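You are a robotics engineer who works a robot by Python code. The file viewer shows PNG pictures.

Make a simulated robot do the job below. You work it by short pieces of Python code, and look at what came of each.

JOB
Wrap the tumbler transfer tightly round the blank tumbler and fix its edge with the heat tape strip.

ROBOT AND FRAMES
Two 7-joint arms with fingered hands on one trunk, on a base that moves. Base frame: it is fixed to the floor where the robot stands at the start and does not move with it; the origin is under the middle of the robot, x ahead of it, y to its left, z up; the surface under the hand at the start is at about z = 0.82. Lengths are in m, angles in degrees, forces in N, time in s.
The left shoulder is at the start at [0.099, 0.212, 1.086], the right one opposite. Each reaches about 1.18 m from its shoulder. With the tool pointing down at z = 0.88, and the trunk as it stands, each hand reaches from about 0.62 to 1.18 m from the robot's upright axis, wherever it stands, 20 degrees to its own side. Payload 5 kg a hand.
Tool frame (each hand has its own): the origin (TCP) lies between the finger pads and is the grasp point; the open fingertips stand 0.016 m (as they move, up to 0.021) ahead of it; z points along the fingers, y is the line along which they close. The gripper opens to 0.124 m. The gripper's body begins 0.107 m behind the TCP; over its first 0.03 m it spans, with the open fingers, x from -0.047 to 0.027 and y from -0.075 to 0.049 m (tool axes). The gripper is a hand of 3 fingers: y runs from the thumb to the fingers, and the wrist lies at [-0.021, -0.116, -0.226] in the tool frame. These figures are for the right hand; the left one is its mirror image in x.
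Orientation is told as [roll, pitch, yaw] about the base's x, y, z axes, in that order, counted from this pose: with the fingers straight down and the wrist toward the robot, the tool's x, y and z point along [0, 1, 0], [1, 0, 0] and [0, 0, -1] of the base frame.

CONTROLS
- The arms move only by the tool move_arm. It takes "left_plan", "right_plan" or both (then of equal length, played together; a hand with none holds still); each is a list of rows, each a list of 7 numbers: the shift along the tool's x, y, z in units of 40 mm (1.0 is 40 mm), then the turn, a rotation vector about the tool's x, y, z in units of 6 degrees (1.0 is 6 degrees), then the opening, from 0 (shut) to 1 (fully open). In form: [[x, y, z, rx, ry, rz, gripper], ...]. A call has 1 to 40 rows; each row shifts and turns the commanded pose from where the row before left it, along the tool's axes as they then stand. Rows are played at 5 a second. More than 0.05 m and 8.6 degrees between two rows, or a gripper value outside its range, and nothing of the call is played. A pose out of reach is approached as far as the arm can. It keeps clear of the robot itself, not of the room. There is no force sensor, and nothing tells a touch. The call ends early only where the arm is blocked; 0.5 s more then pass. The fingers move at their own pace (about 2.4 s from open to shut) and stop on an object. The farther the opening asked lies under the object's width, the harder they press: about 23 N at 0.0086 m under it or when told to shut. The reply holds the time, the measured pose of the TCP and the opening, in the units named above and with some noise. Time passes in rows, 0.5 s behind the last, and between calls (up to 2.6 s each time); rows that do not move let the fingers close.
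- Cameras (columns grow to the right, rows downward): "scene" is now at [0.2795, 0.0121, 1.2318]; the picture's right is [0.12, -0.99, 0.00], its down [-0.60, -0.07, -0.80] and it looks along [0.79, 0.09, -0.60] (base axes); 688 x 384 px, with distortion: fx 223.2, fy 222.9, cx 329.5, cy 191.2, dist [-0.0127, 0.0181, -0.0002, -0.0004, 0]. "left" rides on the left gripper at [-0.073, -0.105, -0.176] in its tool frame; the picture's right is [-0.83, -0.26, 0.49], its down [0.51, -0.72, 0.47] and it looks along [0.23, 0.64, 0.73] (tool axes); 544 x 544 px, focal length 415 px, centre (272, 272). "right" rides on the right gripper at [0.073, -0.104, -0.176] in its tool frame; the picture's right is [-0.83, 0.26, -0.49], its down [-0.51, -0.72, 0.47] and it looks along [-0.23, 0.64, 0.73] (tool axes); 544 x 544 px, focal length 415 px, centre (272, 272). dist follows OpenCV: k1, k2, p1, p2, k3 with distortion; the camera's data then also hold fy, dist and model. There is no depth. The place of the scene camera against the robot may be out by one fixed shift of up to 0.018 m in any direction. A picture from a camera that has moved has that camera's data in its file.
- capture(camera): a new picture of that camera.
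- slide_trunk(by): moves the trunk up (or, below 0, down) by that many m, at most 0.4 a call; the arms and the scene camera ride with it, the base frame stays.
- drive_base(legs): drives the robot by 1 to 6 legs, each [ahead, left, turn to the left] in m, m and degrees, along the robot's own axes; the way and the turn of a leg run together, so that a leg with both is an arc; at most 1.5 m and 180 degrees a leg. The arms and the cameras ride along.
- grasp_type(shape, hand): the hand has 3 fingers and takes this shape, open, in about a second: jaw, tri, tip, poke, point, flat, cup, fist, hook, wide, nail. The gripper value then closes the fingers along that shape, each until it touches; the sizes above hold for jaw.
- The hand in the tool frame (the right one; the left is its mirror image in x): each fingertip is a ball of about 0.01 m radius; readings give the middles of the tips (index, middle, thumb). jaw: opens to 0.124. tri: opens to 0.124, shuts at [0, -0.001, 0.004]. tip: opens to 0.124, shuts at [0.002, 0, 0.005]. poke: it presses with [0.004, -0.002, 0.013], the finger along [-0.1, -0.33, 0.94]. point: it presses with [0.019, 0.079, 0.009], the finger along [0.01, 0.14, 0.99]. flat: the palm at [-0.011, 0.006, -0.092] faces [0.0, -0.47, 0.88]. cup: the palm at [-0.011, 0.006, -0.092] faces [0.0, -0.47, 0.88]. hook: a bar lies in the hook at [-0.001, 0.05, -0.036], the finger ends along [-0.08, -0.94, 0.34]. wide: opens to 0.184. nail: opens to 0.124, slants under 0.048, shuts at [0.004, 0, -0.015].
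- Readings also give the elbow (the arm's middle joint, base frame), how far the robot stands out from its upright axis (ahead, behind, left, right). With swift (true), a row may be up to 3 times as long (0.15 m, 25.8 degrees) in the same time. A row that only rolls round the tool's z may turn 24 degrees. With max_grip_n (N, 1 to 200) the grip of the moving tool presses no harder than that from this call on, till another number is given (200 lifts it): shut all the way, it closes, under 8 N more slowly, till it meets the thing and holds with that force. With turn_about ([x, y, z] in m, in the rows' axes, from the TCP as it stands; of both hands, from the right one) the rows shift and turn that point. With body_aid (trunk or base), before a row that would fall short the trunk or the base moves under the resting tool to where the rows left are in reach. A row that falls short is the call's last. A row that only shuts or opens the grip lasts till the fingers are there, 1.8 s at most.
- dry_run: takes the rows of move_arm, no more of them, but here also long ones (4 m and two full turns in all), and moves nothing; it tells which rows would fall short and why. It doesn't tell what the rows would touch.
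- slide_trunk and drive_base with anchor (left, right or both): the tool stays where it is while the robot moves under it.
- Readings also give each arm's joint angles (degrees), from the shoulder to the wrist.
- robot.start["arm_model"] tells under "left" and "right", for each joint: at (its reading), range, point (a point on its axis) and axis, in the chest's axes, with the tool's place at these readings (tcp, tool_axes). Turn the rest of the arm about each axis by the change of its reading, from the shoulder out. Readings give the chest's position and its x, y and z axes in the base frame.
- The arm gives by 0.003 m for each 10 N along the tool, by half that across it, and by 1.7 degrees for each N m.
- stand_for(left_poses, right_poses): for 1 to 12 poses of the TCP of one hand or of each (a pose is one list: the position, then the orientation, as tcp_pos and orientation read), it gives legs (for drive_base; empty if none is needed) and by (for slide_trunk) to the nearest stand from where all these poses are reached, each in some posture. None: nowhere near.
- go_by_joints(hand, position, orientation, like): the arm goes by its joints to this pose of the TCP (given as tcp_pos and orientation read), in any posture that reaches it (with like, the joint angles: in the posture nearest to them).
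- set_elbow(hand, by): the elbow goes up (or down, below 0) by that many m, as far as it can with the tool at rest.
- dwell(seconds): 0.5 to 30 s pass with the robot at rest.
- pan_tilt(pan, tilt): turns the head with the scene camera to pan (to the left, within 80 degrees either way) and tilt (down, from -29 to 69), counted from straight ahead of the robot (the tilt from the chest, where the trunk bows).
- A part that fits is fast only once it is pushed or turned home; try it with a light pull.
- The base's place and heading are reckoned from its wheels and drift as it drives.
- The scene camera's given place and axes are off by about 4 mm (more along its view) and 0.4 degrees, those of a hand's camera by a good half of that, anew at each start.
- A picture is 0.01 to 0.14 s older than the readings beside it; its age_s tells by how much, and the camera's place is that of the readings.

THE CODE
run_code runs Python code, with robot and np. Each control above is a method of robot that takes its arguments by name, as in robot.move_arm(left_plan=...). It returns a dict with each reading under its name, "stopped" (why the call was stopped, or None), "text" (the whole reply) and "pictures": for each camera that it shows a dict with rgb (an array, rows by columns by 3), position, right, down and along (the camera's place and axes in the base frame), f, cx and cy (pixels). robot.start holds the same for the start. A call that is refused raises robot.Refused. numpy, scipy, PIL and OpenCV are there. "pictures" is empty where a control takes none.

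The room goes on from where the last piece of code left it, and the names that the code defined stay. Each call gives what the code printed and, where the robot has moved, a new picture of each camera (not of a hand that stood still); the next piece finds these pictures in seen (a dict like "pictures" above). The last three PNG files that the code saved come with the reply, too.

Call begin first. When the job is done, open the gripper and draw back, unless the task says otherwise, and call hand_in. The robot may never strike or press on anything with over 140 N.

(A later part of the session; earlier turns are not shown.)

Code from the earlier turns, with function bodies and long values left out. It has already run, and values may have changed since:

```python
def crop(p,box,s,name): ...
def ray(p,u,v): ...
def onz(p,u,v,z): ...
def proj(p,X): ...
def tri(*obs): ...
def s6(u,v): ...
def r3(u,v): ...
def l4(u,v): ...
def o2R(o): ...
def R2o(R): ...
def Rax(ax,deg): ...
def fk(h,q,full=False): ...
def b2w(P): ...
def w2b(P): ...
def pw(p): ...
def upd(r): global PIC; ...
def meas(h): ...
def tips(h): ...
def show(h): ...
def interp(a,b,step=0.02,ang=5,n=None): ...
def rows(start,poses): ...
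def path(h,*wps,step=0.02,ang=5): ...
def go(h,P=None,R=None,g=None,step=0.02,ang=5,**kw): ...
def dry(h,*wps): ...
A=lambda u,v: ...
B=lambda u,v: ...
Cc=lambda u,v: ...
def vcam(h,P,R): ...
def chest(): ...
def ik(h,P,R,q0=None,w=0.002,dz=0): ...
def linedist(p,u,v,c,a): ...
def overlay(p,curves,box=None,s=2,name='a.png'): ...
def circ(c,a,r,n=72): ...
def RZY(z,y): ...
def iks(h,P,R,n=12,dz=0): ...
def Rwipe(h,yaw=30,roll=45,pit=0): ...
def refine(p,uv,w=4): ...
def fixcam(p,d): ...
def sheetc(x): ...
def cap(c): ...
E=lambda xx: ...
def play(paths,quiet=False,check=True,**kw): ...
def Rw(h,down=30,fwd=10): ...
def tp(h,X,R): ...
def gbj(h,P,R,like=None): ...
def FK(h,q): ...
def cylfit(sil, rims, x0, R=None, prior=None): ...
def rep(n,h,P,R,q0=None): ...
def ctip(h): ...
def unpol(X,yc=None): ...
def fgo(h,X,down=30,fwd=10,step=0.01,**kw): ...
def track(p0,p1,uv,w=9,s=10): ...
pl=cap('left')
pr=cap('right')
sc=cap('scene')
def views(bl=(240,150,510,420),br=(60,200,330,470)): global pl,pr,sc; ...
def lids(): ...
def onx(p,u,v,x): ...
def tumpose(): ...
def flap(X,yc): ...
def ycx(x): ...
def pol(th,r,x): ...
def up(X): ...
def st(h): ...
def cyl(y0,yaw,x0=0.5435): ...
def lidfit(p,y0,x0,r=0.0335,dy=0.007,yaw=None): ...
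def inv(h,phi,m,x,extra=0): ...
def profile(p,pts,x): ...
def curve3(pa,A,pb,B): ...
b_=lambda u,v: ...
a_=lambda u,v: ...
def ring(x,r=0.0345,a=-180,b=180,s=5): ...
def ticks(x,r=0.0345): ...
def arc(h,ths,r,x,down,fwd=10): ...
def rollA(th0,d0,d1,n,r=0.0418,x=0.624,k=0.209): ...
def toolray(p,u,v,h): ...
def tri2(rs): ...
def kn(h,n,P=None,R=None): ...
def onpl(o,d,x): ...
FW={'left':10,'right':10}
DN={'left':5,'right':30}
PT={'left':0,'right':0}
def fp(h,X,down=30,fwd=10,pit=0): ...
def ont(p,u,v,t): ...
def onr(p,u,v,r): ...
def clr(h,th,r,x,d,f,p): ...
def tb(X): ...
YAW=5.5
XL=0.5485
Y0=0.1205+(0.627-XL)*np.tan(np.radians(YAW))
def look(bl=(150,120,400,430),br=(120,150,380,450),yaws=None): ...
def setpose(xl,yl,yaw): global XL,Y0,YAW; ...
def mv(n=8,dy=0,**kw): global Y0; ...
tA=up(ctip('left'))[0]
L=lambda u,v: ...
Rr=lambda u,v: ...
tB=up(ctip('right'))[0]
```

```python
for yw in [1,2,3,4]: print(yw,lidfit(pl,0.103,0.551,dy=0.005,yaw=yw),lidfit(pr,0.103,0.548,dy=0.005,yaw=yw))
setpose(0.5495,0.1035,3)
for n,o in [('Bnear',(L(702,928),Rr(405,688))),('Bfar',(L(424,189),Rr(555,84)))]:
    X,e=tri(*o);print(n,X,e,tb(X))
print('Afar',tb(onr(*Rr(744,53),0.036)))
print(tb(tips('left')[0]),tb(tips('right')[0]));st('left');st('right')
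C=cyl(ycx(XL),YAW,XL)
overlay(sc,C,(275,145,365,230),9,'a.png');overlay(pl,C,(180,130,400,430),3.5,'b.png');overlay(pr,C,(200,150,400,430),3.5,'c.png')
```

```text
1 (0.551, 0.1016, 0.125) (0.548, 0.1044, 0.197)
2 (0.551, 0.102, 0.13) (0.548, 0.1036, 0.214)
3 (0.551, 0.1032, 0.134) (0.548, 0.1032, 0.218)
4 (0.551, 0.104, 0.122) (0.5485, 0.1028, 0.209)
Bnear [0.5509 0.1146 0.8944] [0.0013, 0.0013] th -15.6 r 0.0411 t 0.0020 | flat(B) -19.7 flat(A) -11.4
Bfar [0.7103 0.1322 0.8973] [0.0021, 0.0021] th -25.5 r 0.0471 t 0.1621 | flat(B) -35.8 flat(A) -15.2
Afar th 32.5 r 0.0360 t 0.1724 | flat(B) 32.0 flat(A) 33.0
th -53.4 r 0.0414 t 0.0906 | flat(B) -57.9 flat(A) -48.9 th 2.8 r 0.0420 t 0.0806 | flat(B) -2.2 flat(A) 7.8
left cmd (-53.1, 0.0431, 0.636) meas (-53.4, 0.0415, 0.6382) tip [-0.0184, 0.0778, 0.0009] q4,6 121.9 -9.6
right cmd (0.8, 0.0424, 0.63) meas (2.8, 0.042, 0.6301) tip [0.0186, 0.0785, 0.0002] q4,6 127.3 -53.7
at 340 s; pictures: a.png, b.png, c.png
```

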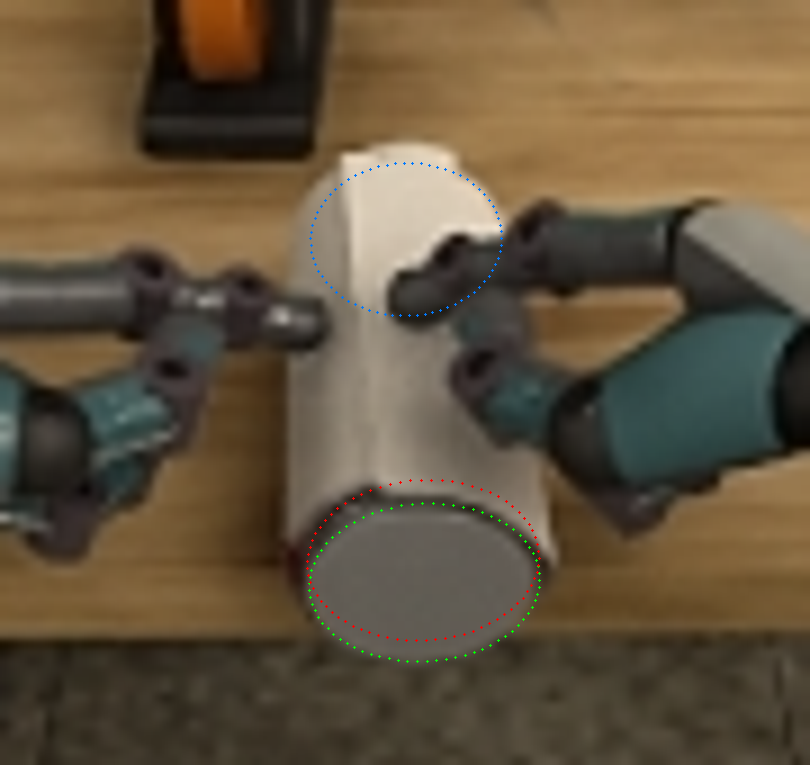

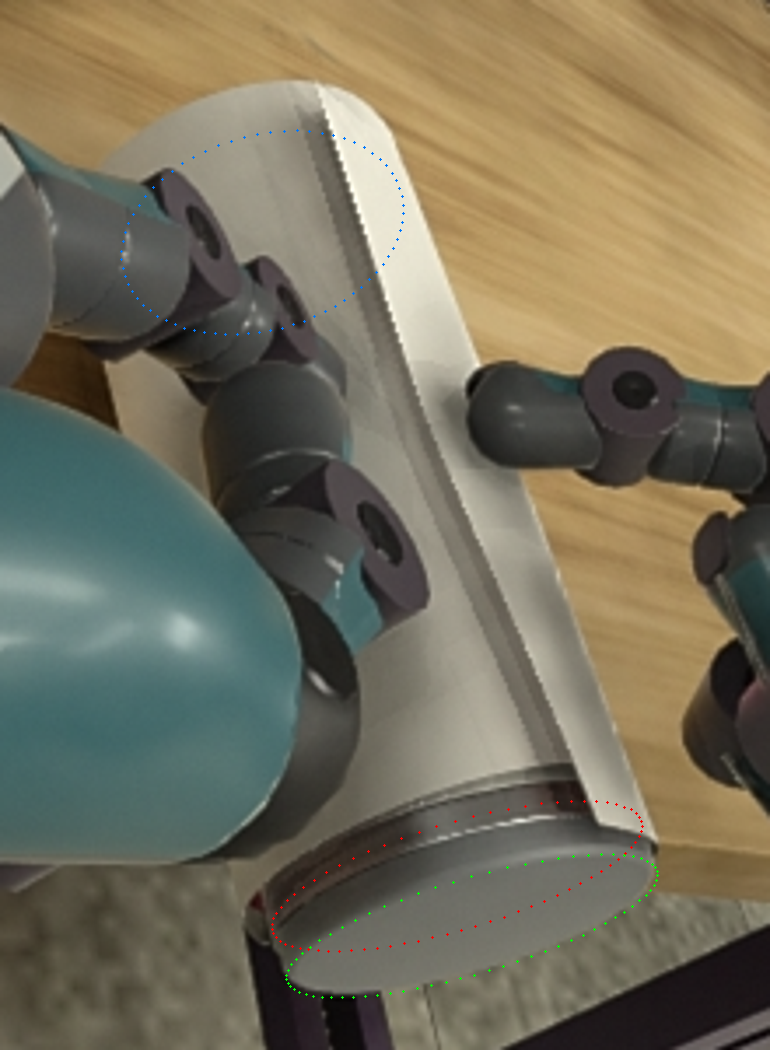

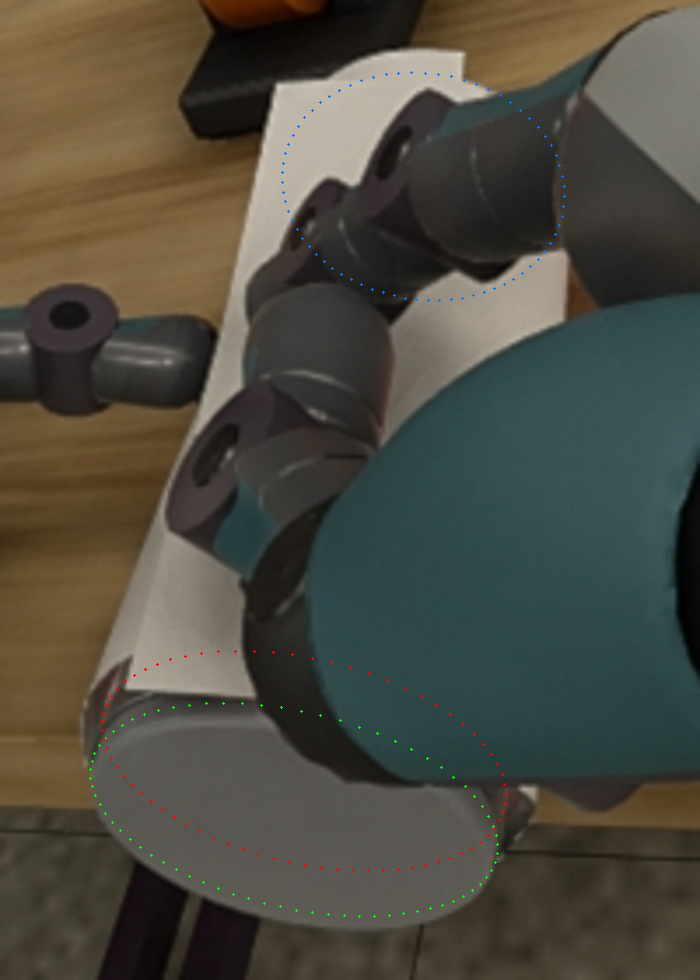

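```python
def corners(bn,bf,af):
    for n,o in [('Bnear',(L(*bn[:2]),Rr(*bn[2:]))),('Bfar',(L(*bf[:2]),Rr(*bf[2:])))]:
        X,e=tri(*o);print(n,X,e,tb(X))
    if af: print('Afar',tb(onr(*Rr(*af),0.036)))
mv(3,left=(None,0.0400),right=(None,0.042))
st('left');st('right')
mv(7,left=(-42,0.0400,0.634))
look((150,100,420,430))
```

```text
left cmd (-53.1, 0.04, 0.636) meas (-53.8, 0.0407, 0.6376) tip [-0.0191, 0.0784, 0.0005] q4,6 122.0 -10.1
right cmd (0.8, 0.042, 0.63) meas (1.8, 0.0429, 0.6281) tip [0.0193, 0.0767, 0.0002] q4,6 127.3 -53.7
left cmd (-42.0, 0.04, 0.634) meas (-41.1, 0.039, 0.6348) tip [-0.019, 0.0769, 0.0013] q4,6 122.6 -10.4
right cmd (0.8, 0.042, 0.63) meas (3.5, 0.0433, 0.6286) tip [0.0192, 0.0772, -0.0013] q4,6 127.3 -53.8
L lid was 0.1035 now score,x,y,yaw (0.136, 0.5495, 0.0977, 1)
R lid was 0.1035 now score,x,y,yaw (0.21, 0.547, 0.0989, 3)
at 343 s; pictures: scene, right, left, a.png, b.png, c.png
```

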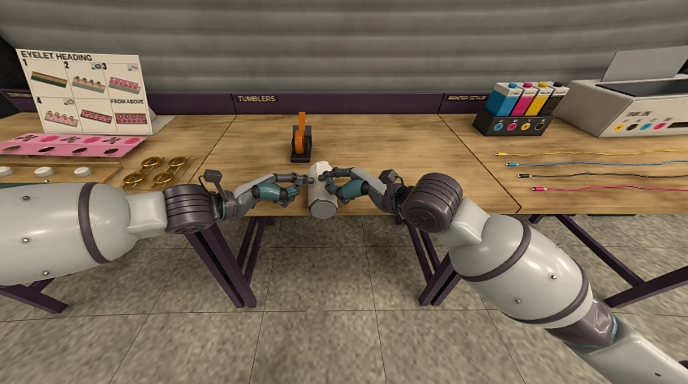

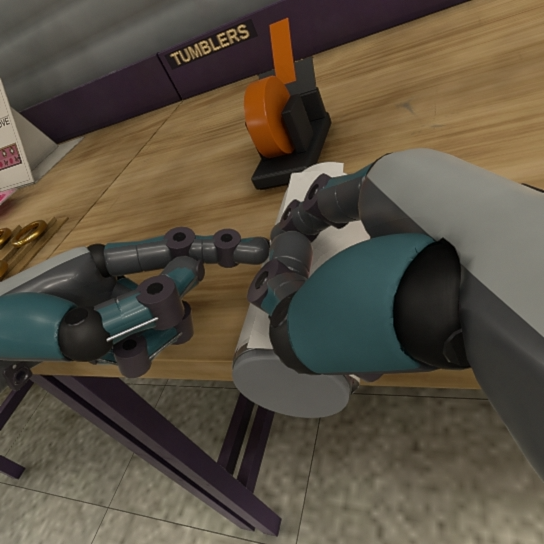

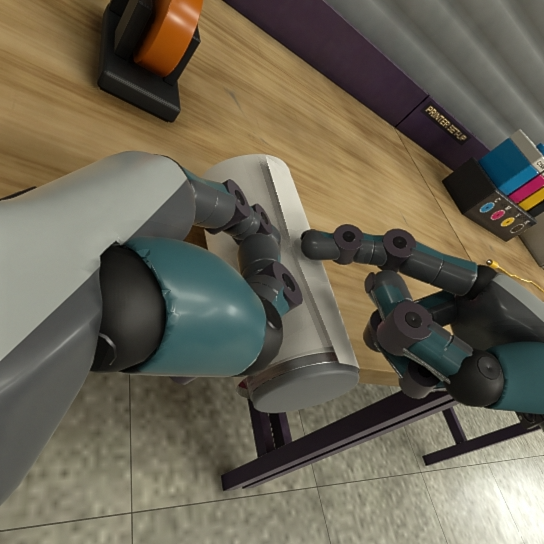

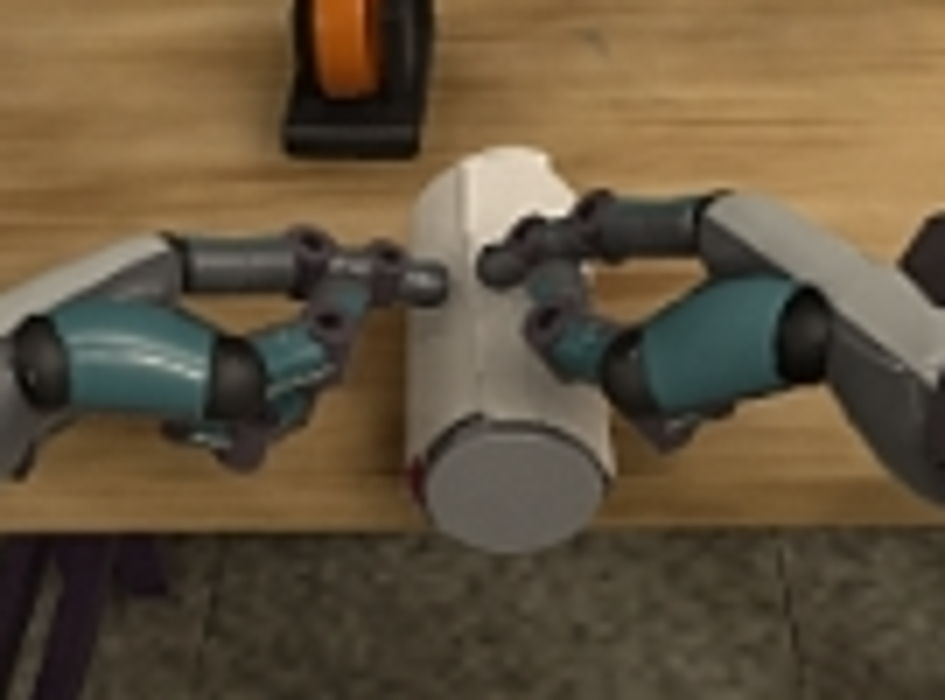

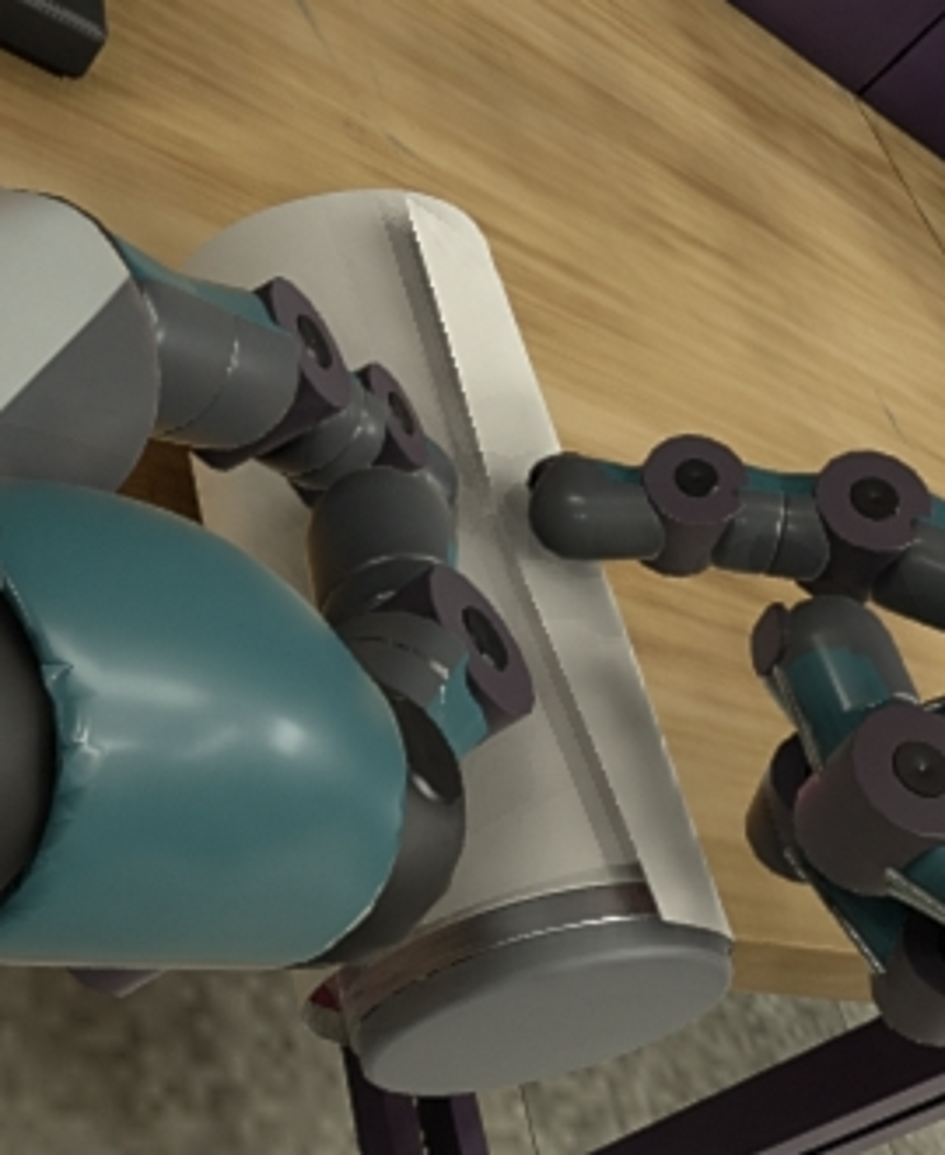

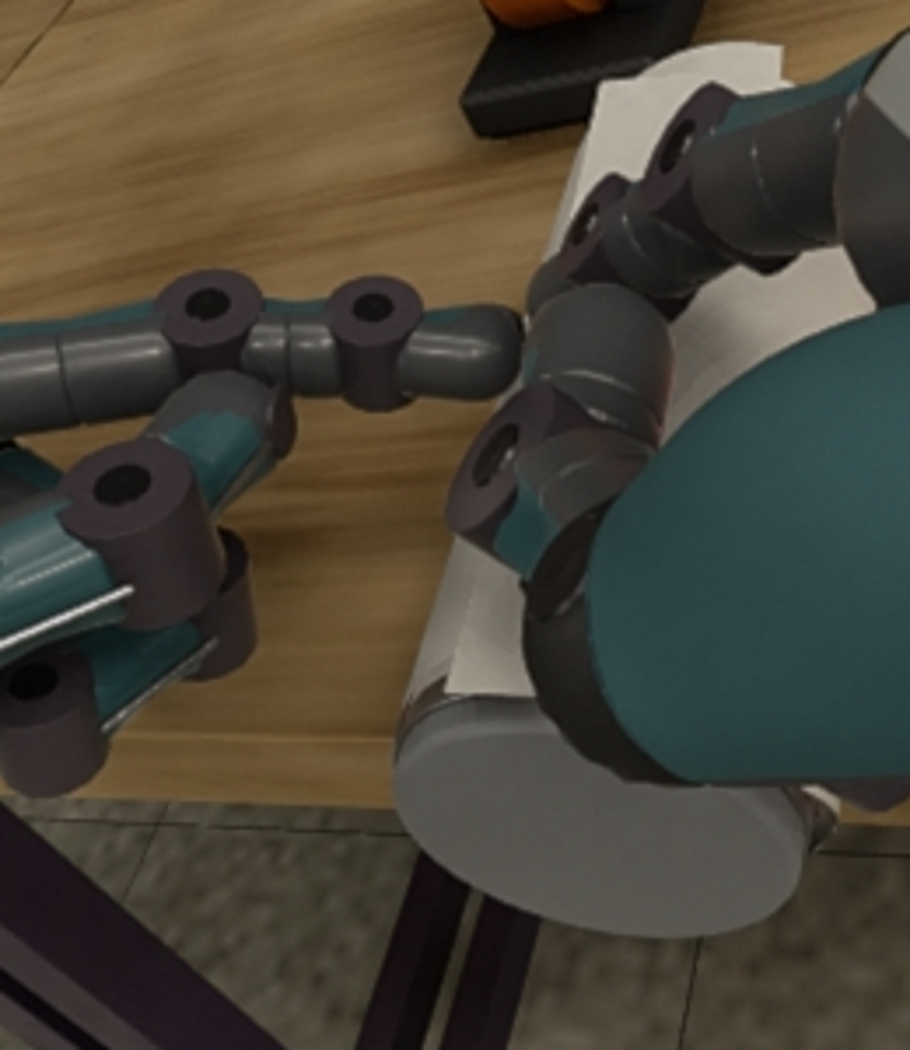

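```python
setpose(0.5485,0.0985,2.3)
corners((662,919,444,692),(405,195,598,82),(782,46))
print(tb(tips('left')[0]),tb(tips('right')[0]));st('left');st('right')
print('B edge mid',tb(onr(*L(500,520),0.0365)))
crop(pl,(260,200,360,300),9,'b.png')
```

```text
Bnear [0.5514 0.1094 0.8919] [0.0012, 0.0012] th -16.2 r 0.0386 t 0.0033 | flat(B) -18.4 flat(A) -14.1
Bfar [0.7115 0.1233 0.8939] [0.0016, 0.0016] th -25.0 r 0.0432 t 0.1638 | flat(B) -31.2 flat(A) -18.9
Afar th 34.7 r 0.0360 t 0.1738 | flat(B) 34.3 flat(A) 35.2
th -47.1 r 0.0432 t 0.0876 | flat(B) -53.2 flat(A) -40.9 th -4.3 r 0.0434 t 0.0803 | flat(B) -10.7 flat(A) 2.0
left cmd (-47.8, 0.0442, 0.634) meas (-47.1, 0.0432, 0.6348) tip [-0.019, 0.0769, 0.0013] q4,6 122.6 -10.4
right cmd (-7.3, 0.0423, 0.63) meas (-4.3, 0.0434, 0.6286) tip [0.0192, 0.0772, -0.0013] q4,6 127.3 -53.8
B edge mid th -21.6 r 0.0365 t 0.0849 | flat(B) -22.4 flat(A) -20.9
at 343 s; pictures: b.png
```

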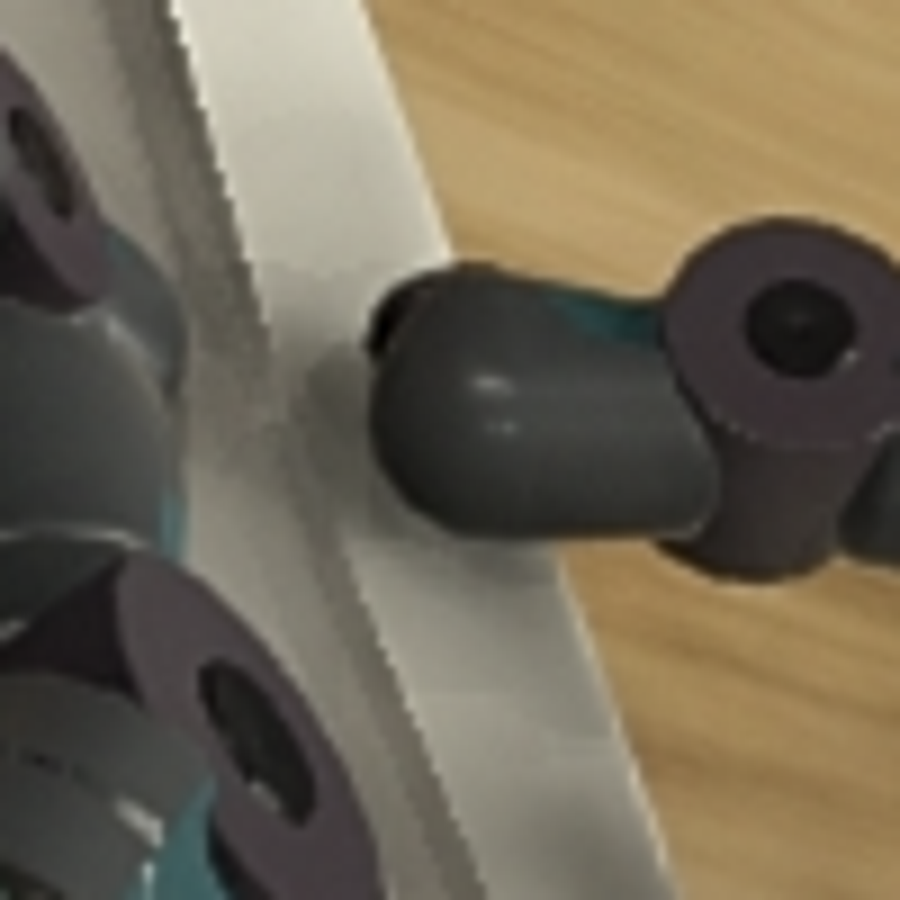

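```python
mv(2,right=(None,0.0405))
clr('left',-7,0.042,0.653,28,-2,8)
mv(3,left=(-48,0.054,0.636))
mv(7,left=(-8,0.055,0.654,28,-2,8))
mv(5,left=(-8,0.0405,0.654))
look((150,100,420,430))
```

```text
left (-7, 0.653, 28, -2, 8) ['PIP th -59.8 r 0.0689 t 0.0635 z0.889', 'thumb th -27.8 r 0.0745 t 0.0703 z0.921']
left cmd (-8.0, 0.0405, 0.654) meas (-8.6, 0.0437, 0.6547) tip [-0.0211, 0.0764, -0.0001] q4,6 121.3 -16.4
right cmd (-7.3, 0.0405, 0.63) meas (-4.6, 0.043, 0.6273) tip [0.0174, 0.0778, -0.0007] q4,6 127.4 -53.3
L lid was 0.0985 now score,x,y,yaw (0.131, 0.55, 0.0967, 2.3)
R lid was 0.0985 now score,x,y,yaw (0.215, 0.548, 0.0995, 2.3)
at 348 s; pictures: scene, left, a.png, b.png, c.png
```

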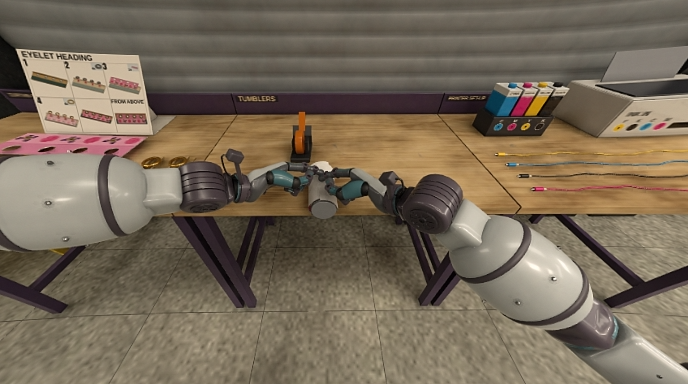

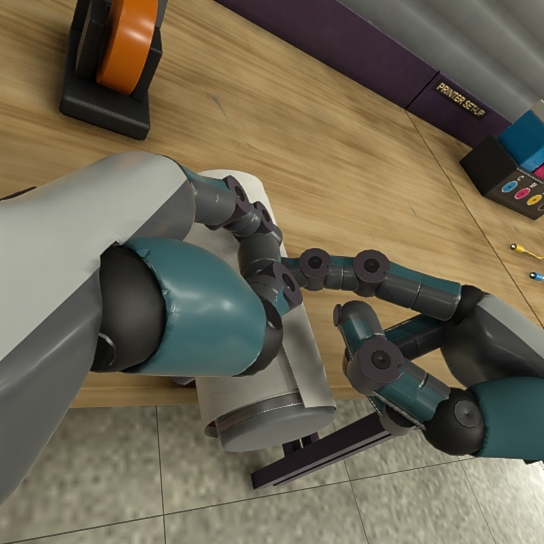

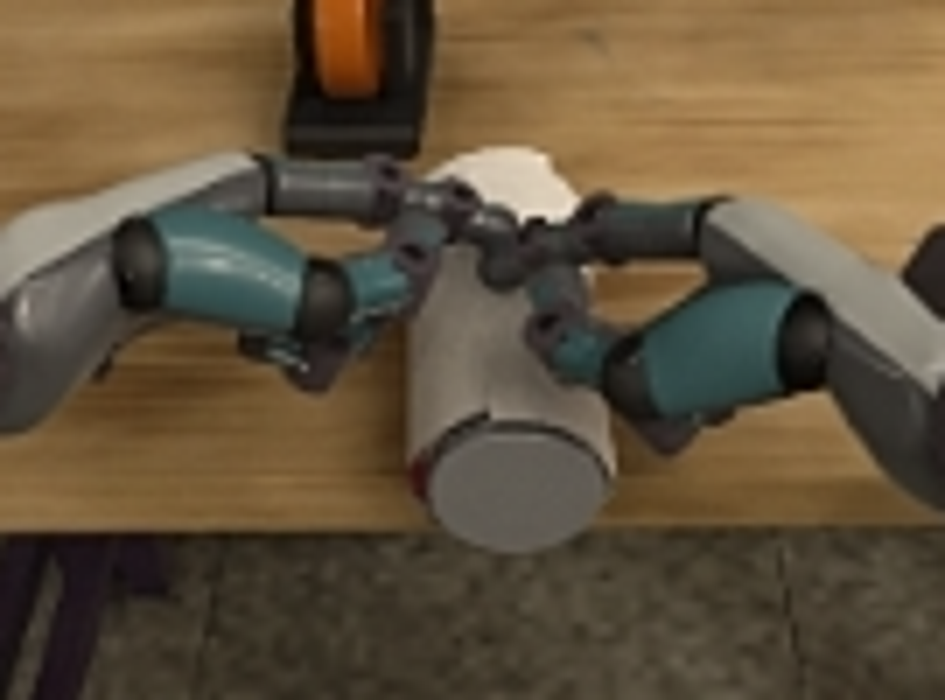

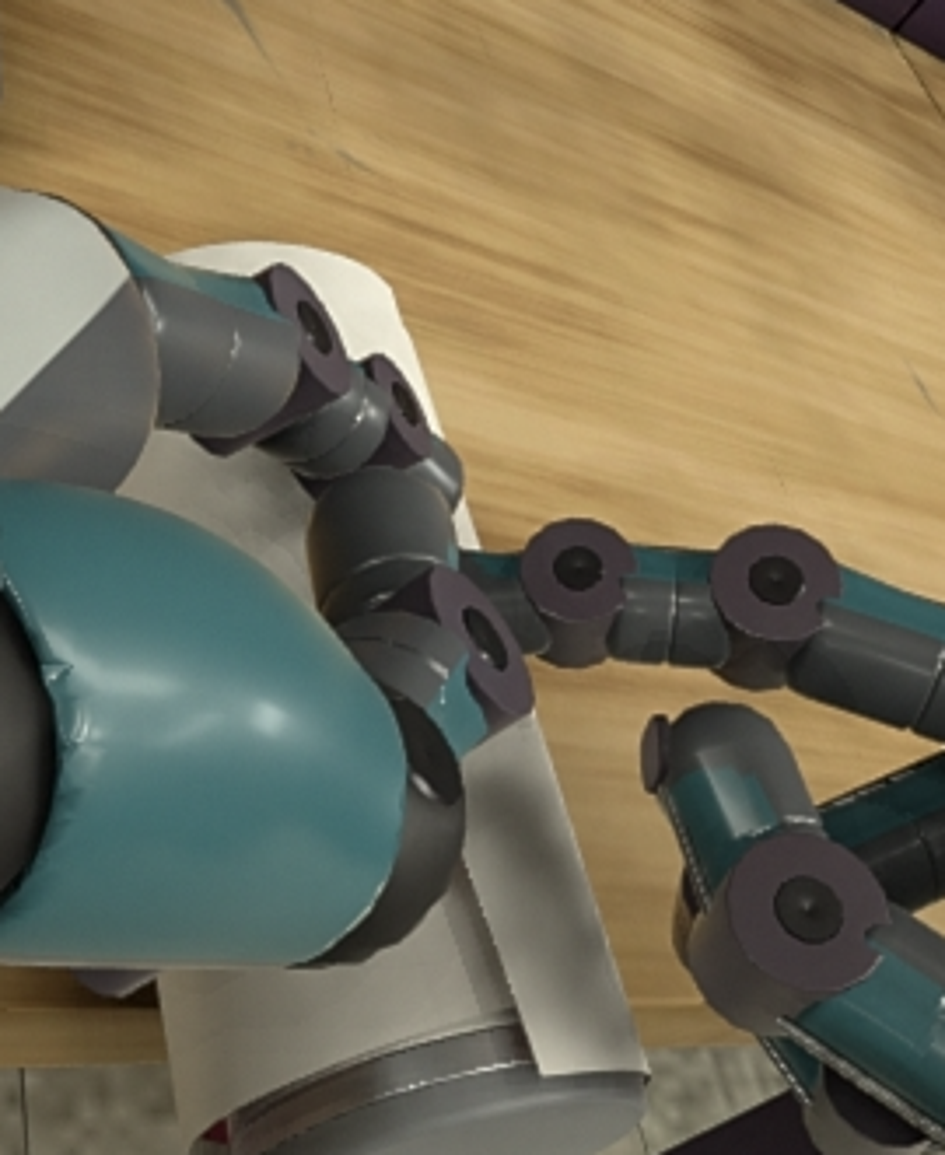

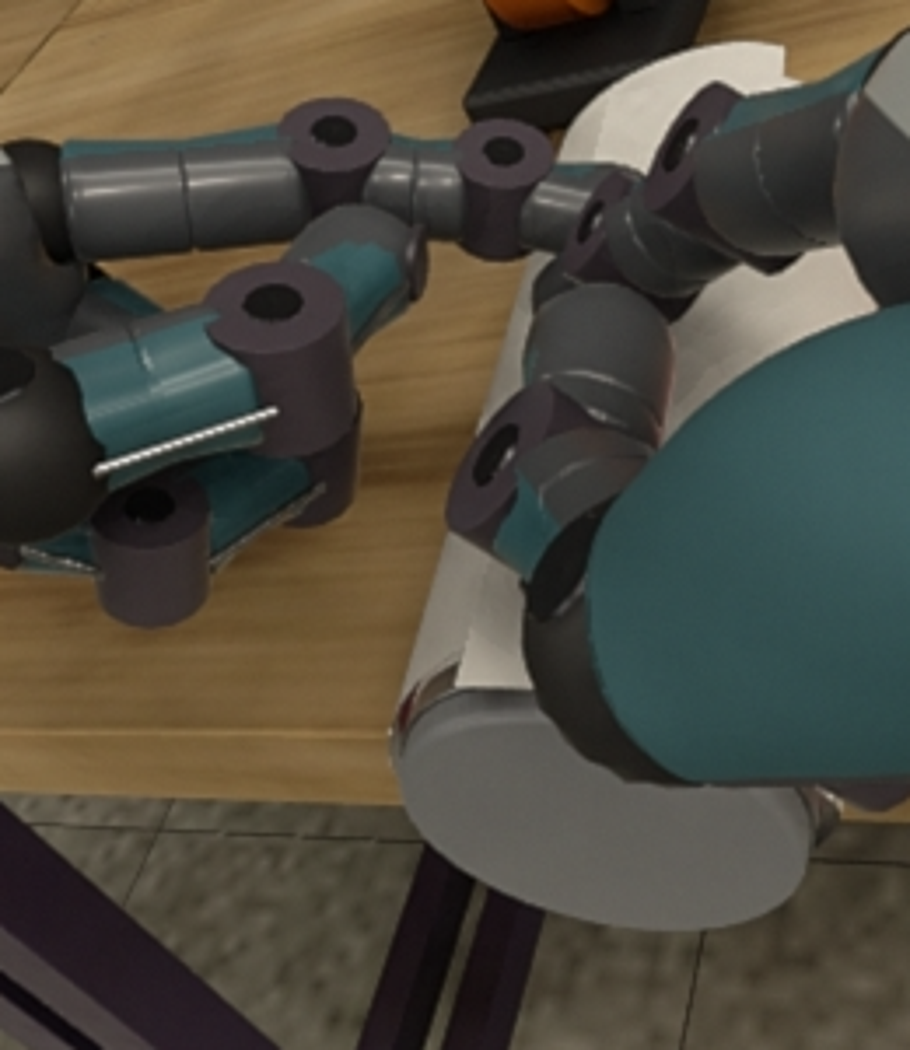

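```python
mv(4,right=(-2,0.056,0.626))
mv(10,right=(80,0.058,0.640,32,2,0))
look((150,100,420,470),(100,130,400,450))
```

```text
left cmd (-8.0, 0.0405, 0.654) meas (-7.6, 0.0432, 0.6556) tip [-0.0194, 0.078, 0.0004] q4,6 121.5 -16.5
right cmd (80.0, 0.058, 0.64) meas (81.1, 0.0598, 0.6378) tip [0.0179, 0.0764, -0.0001] q4,6 124.2 -41.0
L lid was 0.0985 now score,x,y,yaw (0.127, 0.549, 0.0963, 2.3)
R lid was 0.0985 now score,x,y,yaw (0.148, 0.547, 0.0963, 4.3)
at 352 s; pictures: scene, right, a.png, b.png, c.png
```

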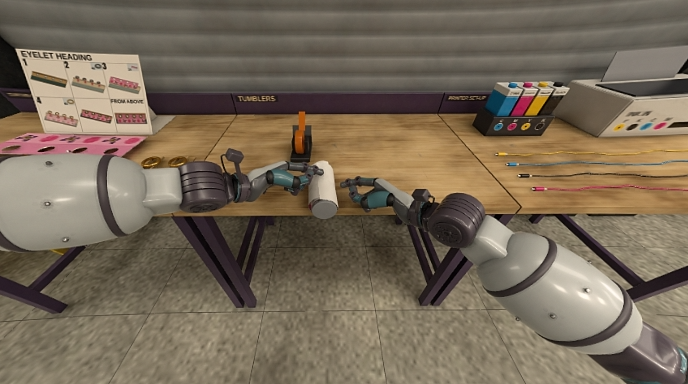

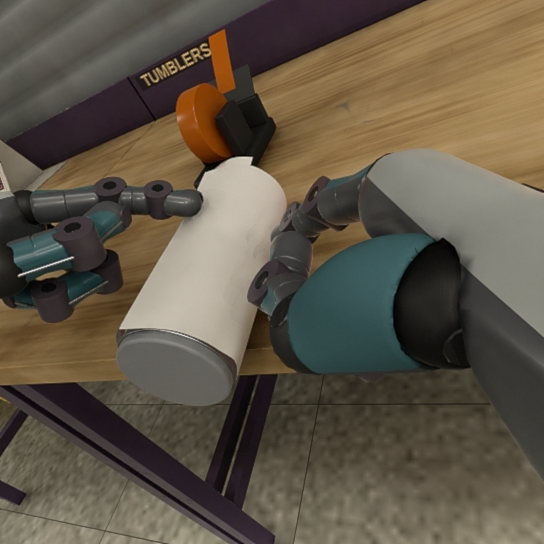

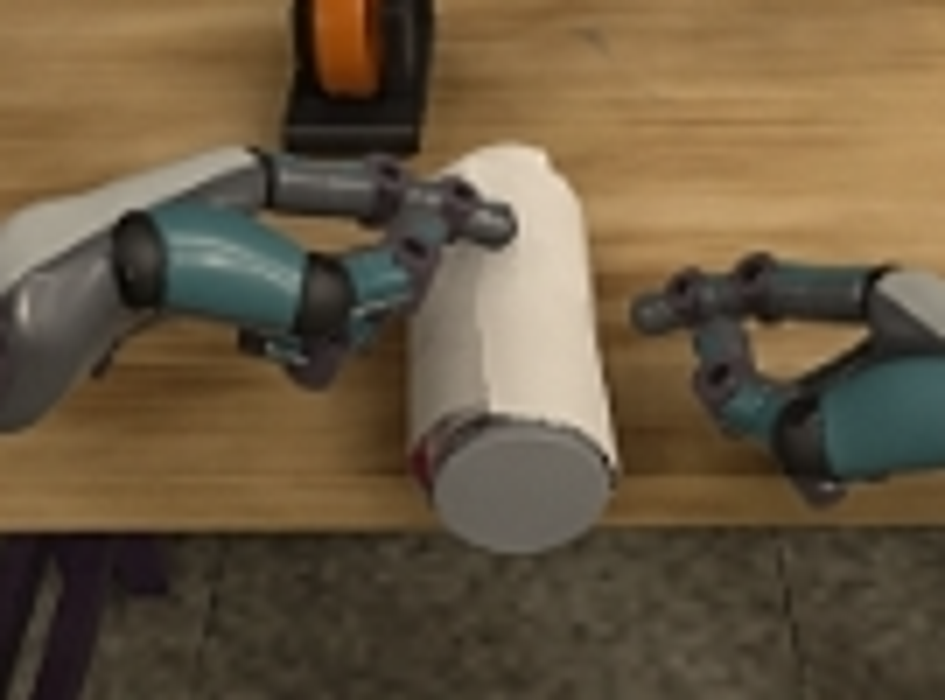

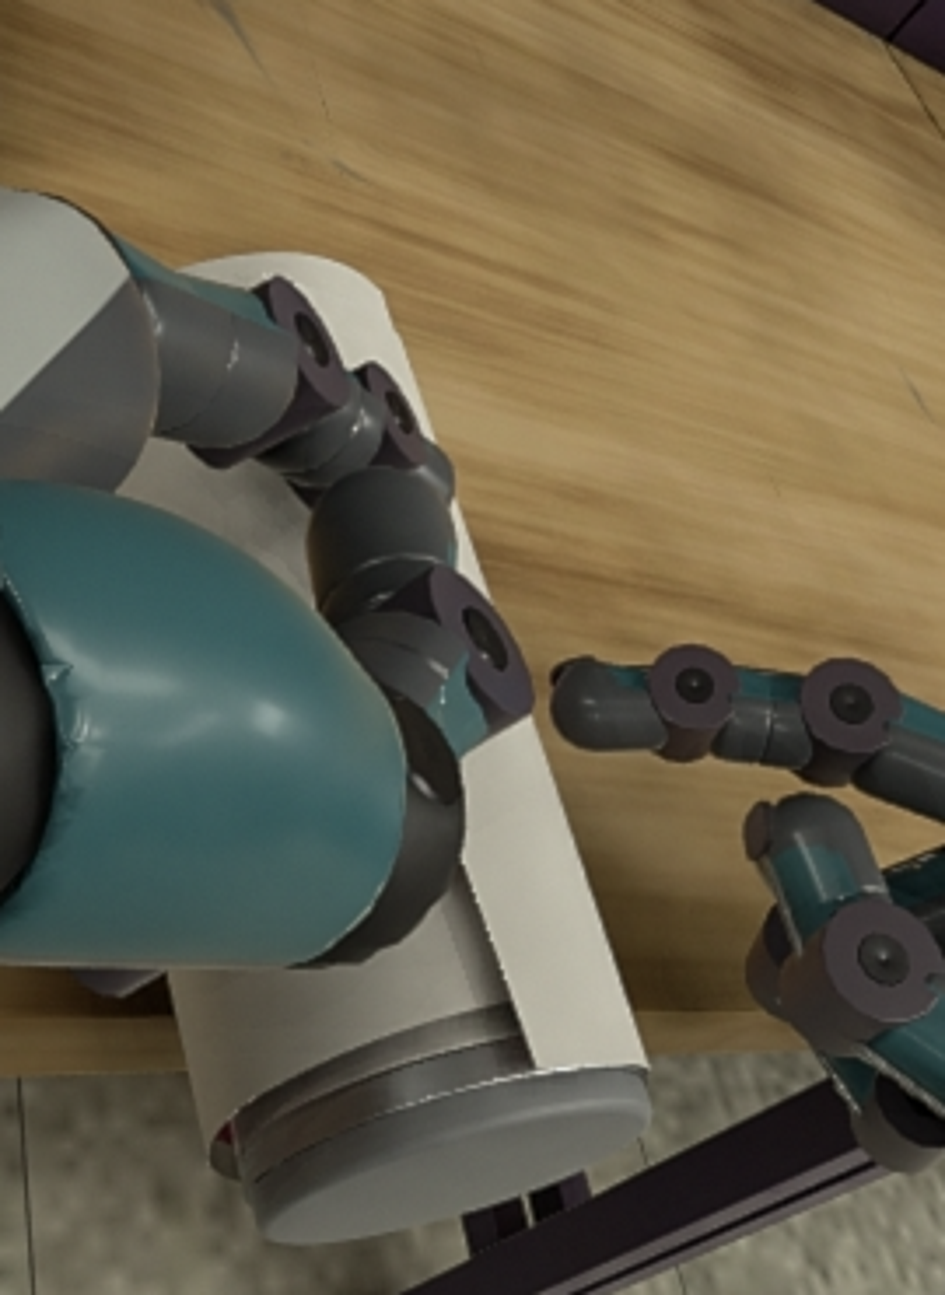

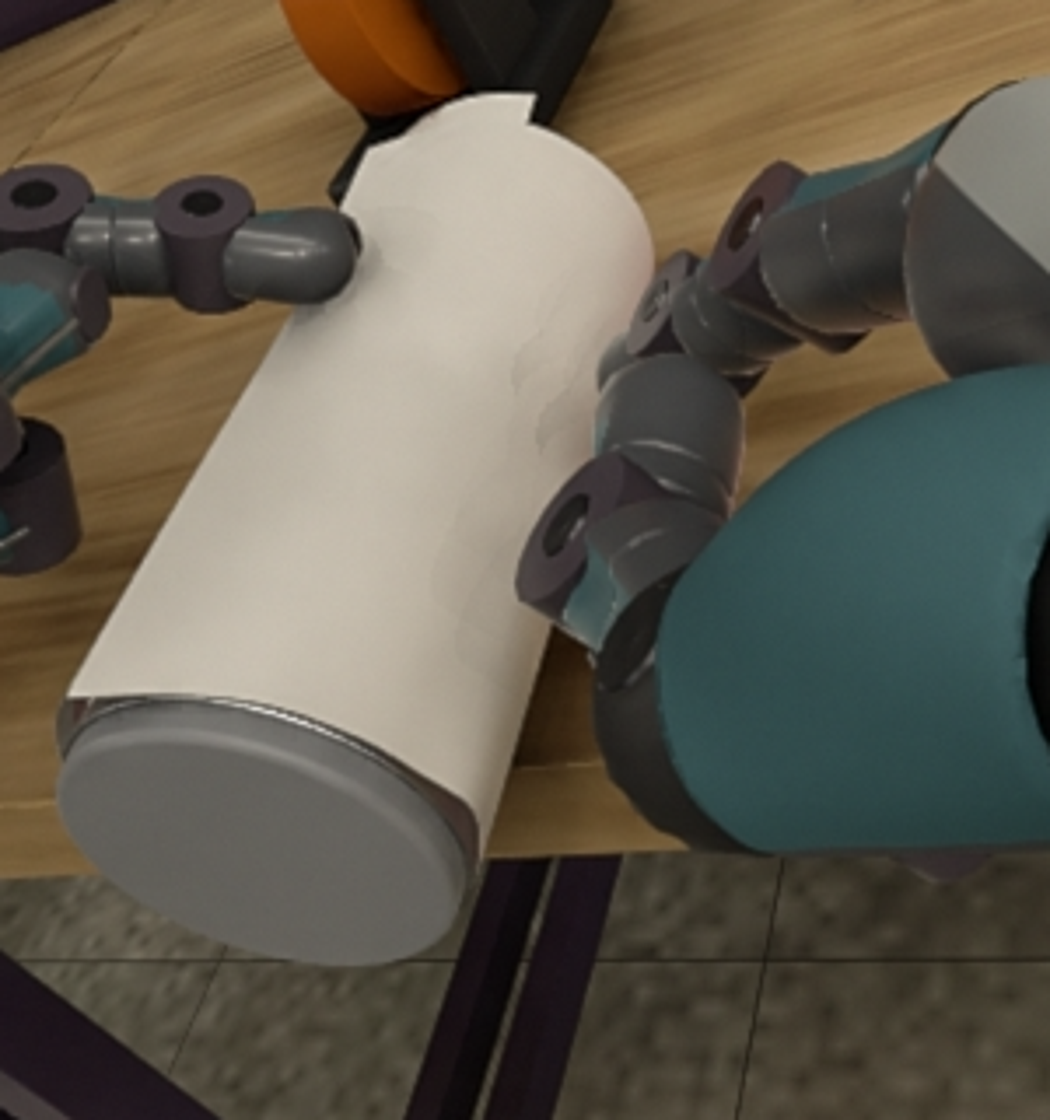

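```python
setpose(0.548,0.0963,3.3)
st('left');st('right')
mv(6,right=(77,0.0420,0.640))
st('left');st('right')
tA=up(ctip('left'))[0];tB=up(ctip('right'))[0]
mv(14,dy=0.0175,left=(tA-25,0.0412,None,18),right=(tB-23,0.0415))
look((150,100,420,470),(100,130,400,450))
```

```text
left cmd (-8.5, 0.0405, 0.654) meas (-8.0, 0.0433, 0.6556) tip [-0.0194, 0.078, 0.0004] q4,6 121.5 -16.5
right cmd (79.9, 0.0574, 0.64) meas (81.0, 0.0592, 0.6378) tip [0.0179, 0.0764, -0.0001] q4,6 124.2 -41.0
left cmd (-8.5, 0.0405, 0.654) meas (-7.5, 0.0436, 0.654) tip [-0.0197, 0.0769, 0.0008] q4,6 121.5 -16.5
right cmd (77.0, 0.042, 0.64) meas (77.9, 0.0426, 0.6366) tip [0.0179, 0.0764, -0.0001] q4,6 124.5 -42.7
left cmd (-33.5, 0.0412, 0.654) meas (-35.5, 0.0433, 0.6557) tip [-0.0183, 0.0779, -0.0013] q4,6 119.3 -5.6
right cmd (54.0, 0.0415, 0.64) meas (52.6, 0.0407, 0.6374) tip [0.0189, 0.0767, -0.0002] q4,6 125.3 -46.1
L lid was 0.1138 now score,x,y,yaw (0.162, 0.5455, 0.1152, 1.2999999999999998)
R lid was 0.1138 now score,x,y,yaw (0.169, 0.543, 0.1208, 1.2999999999999998)
at 358 s; pictures: scene, right, left, a.png, b.png, c.png
```

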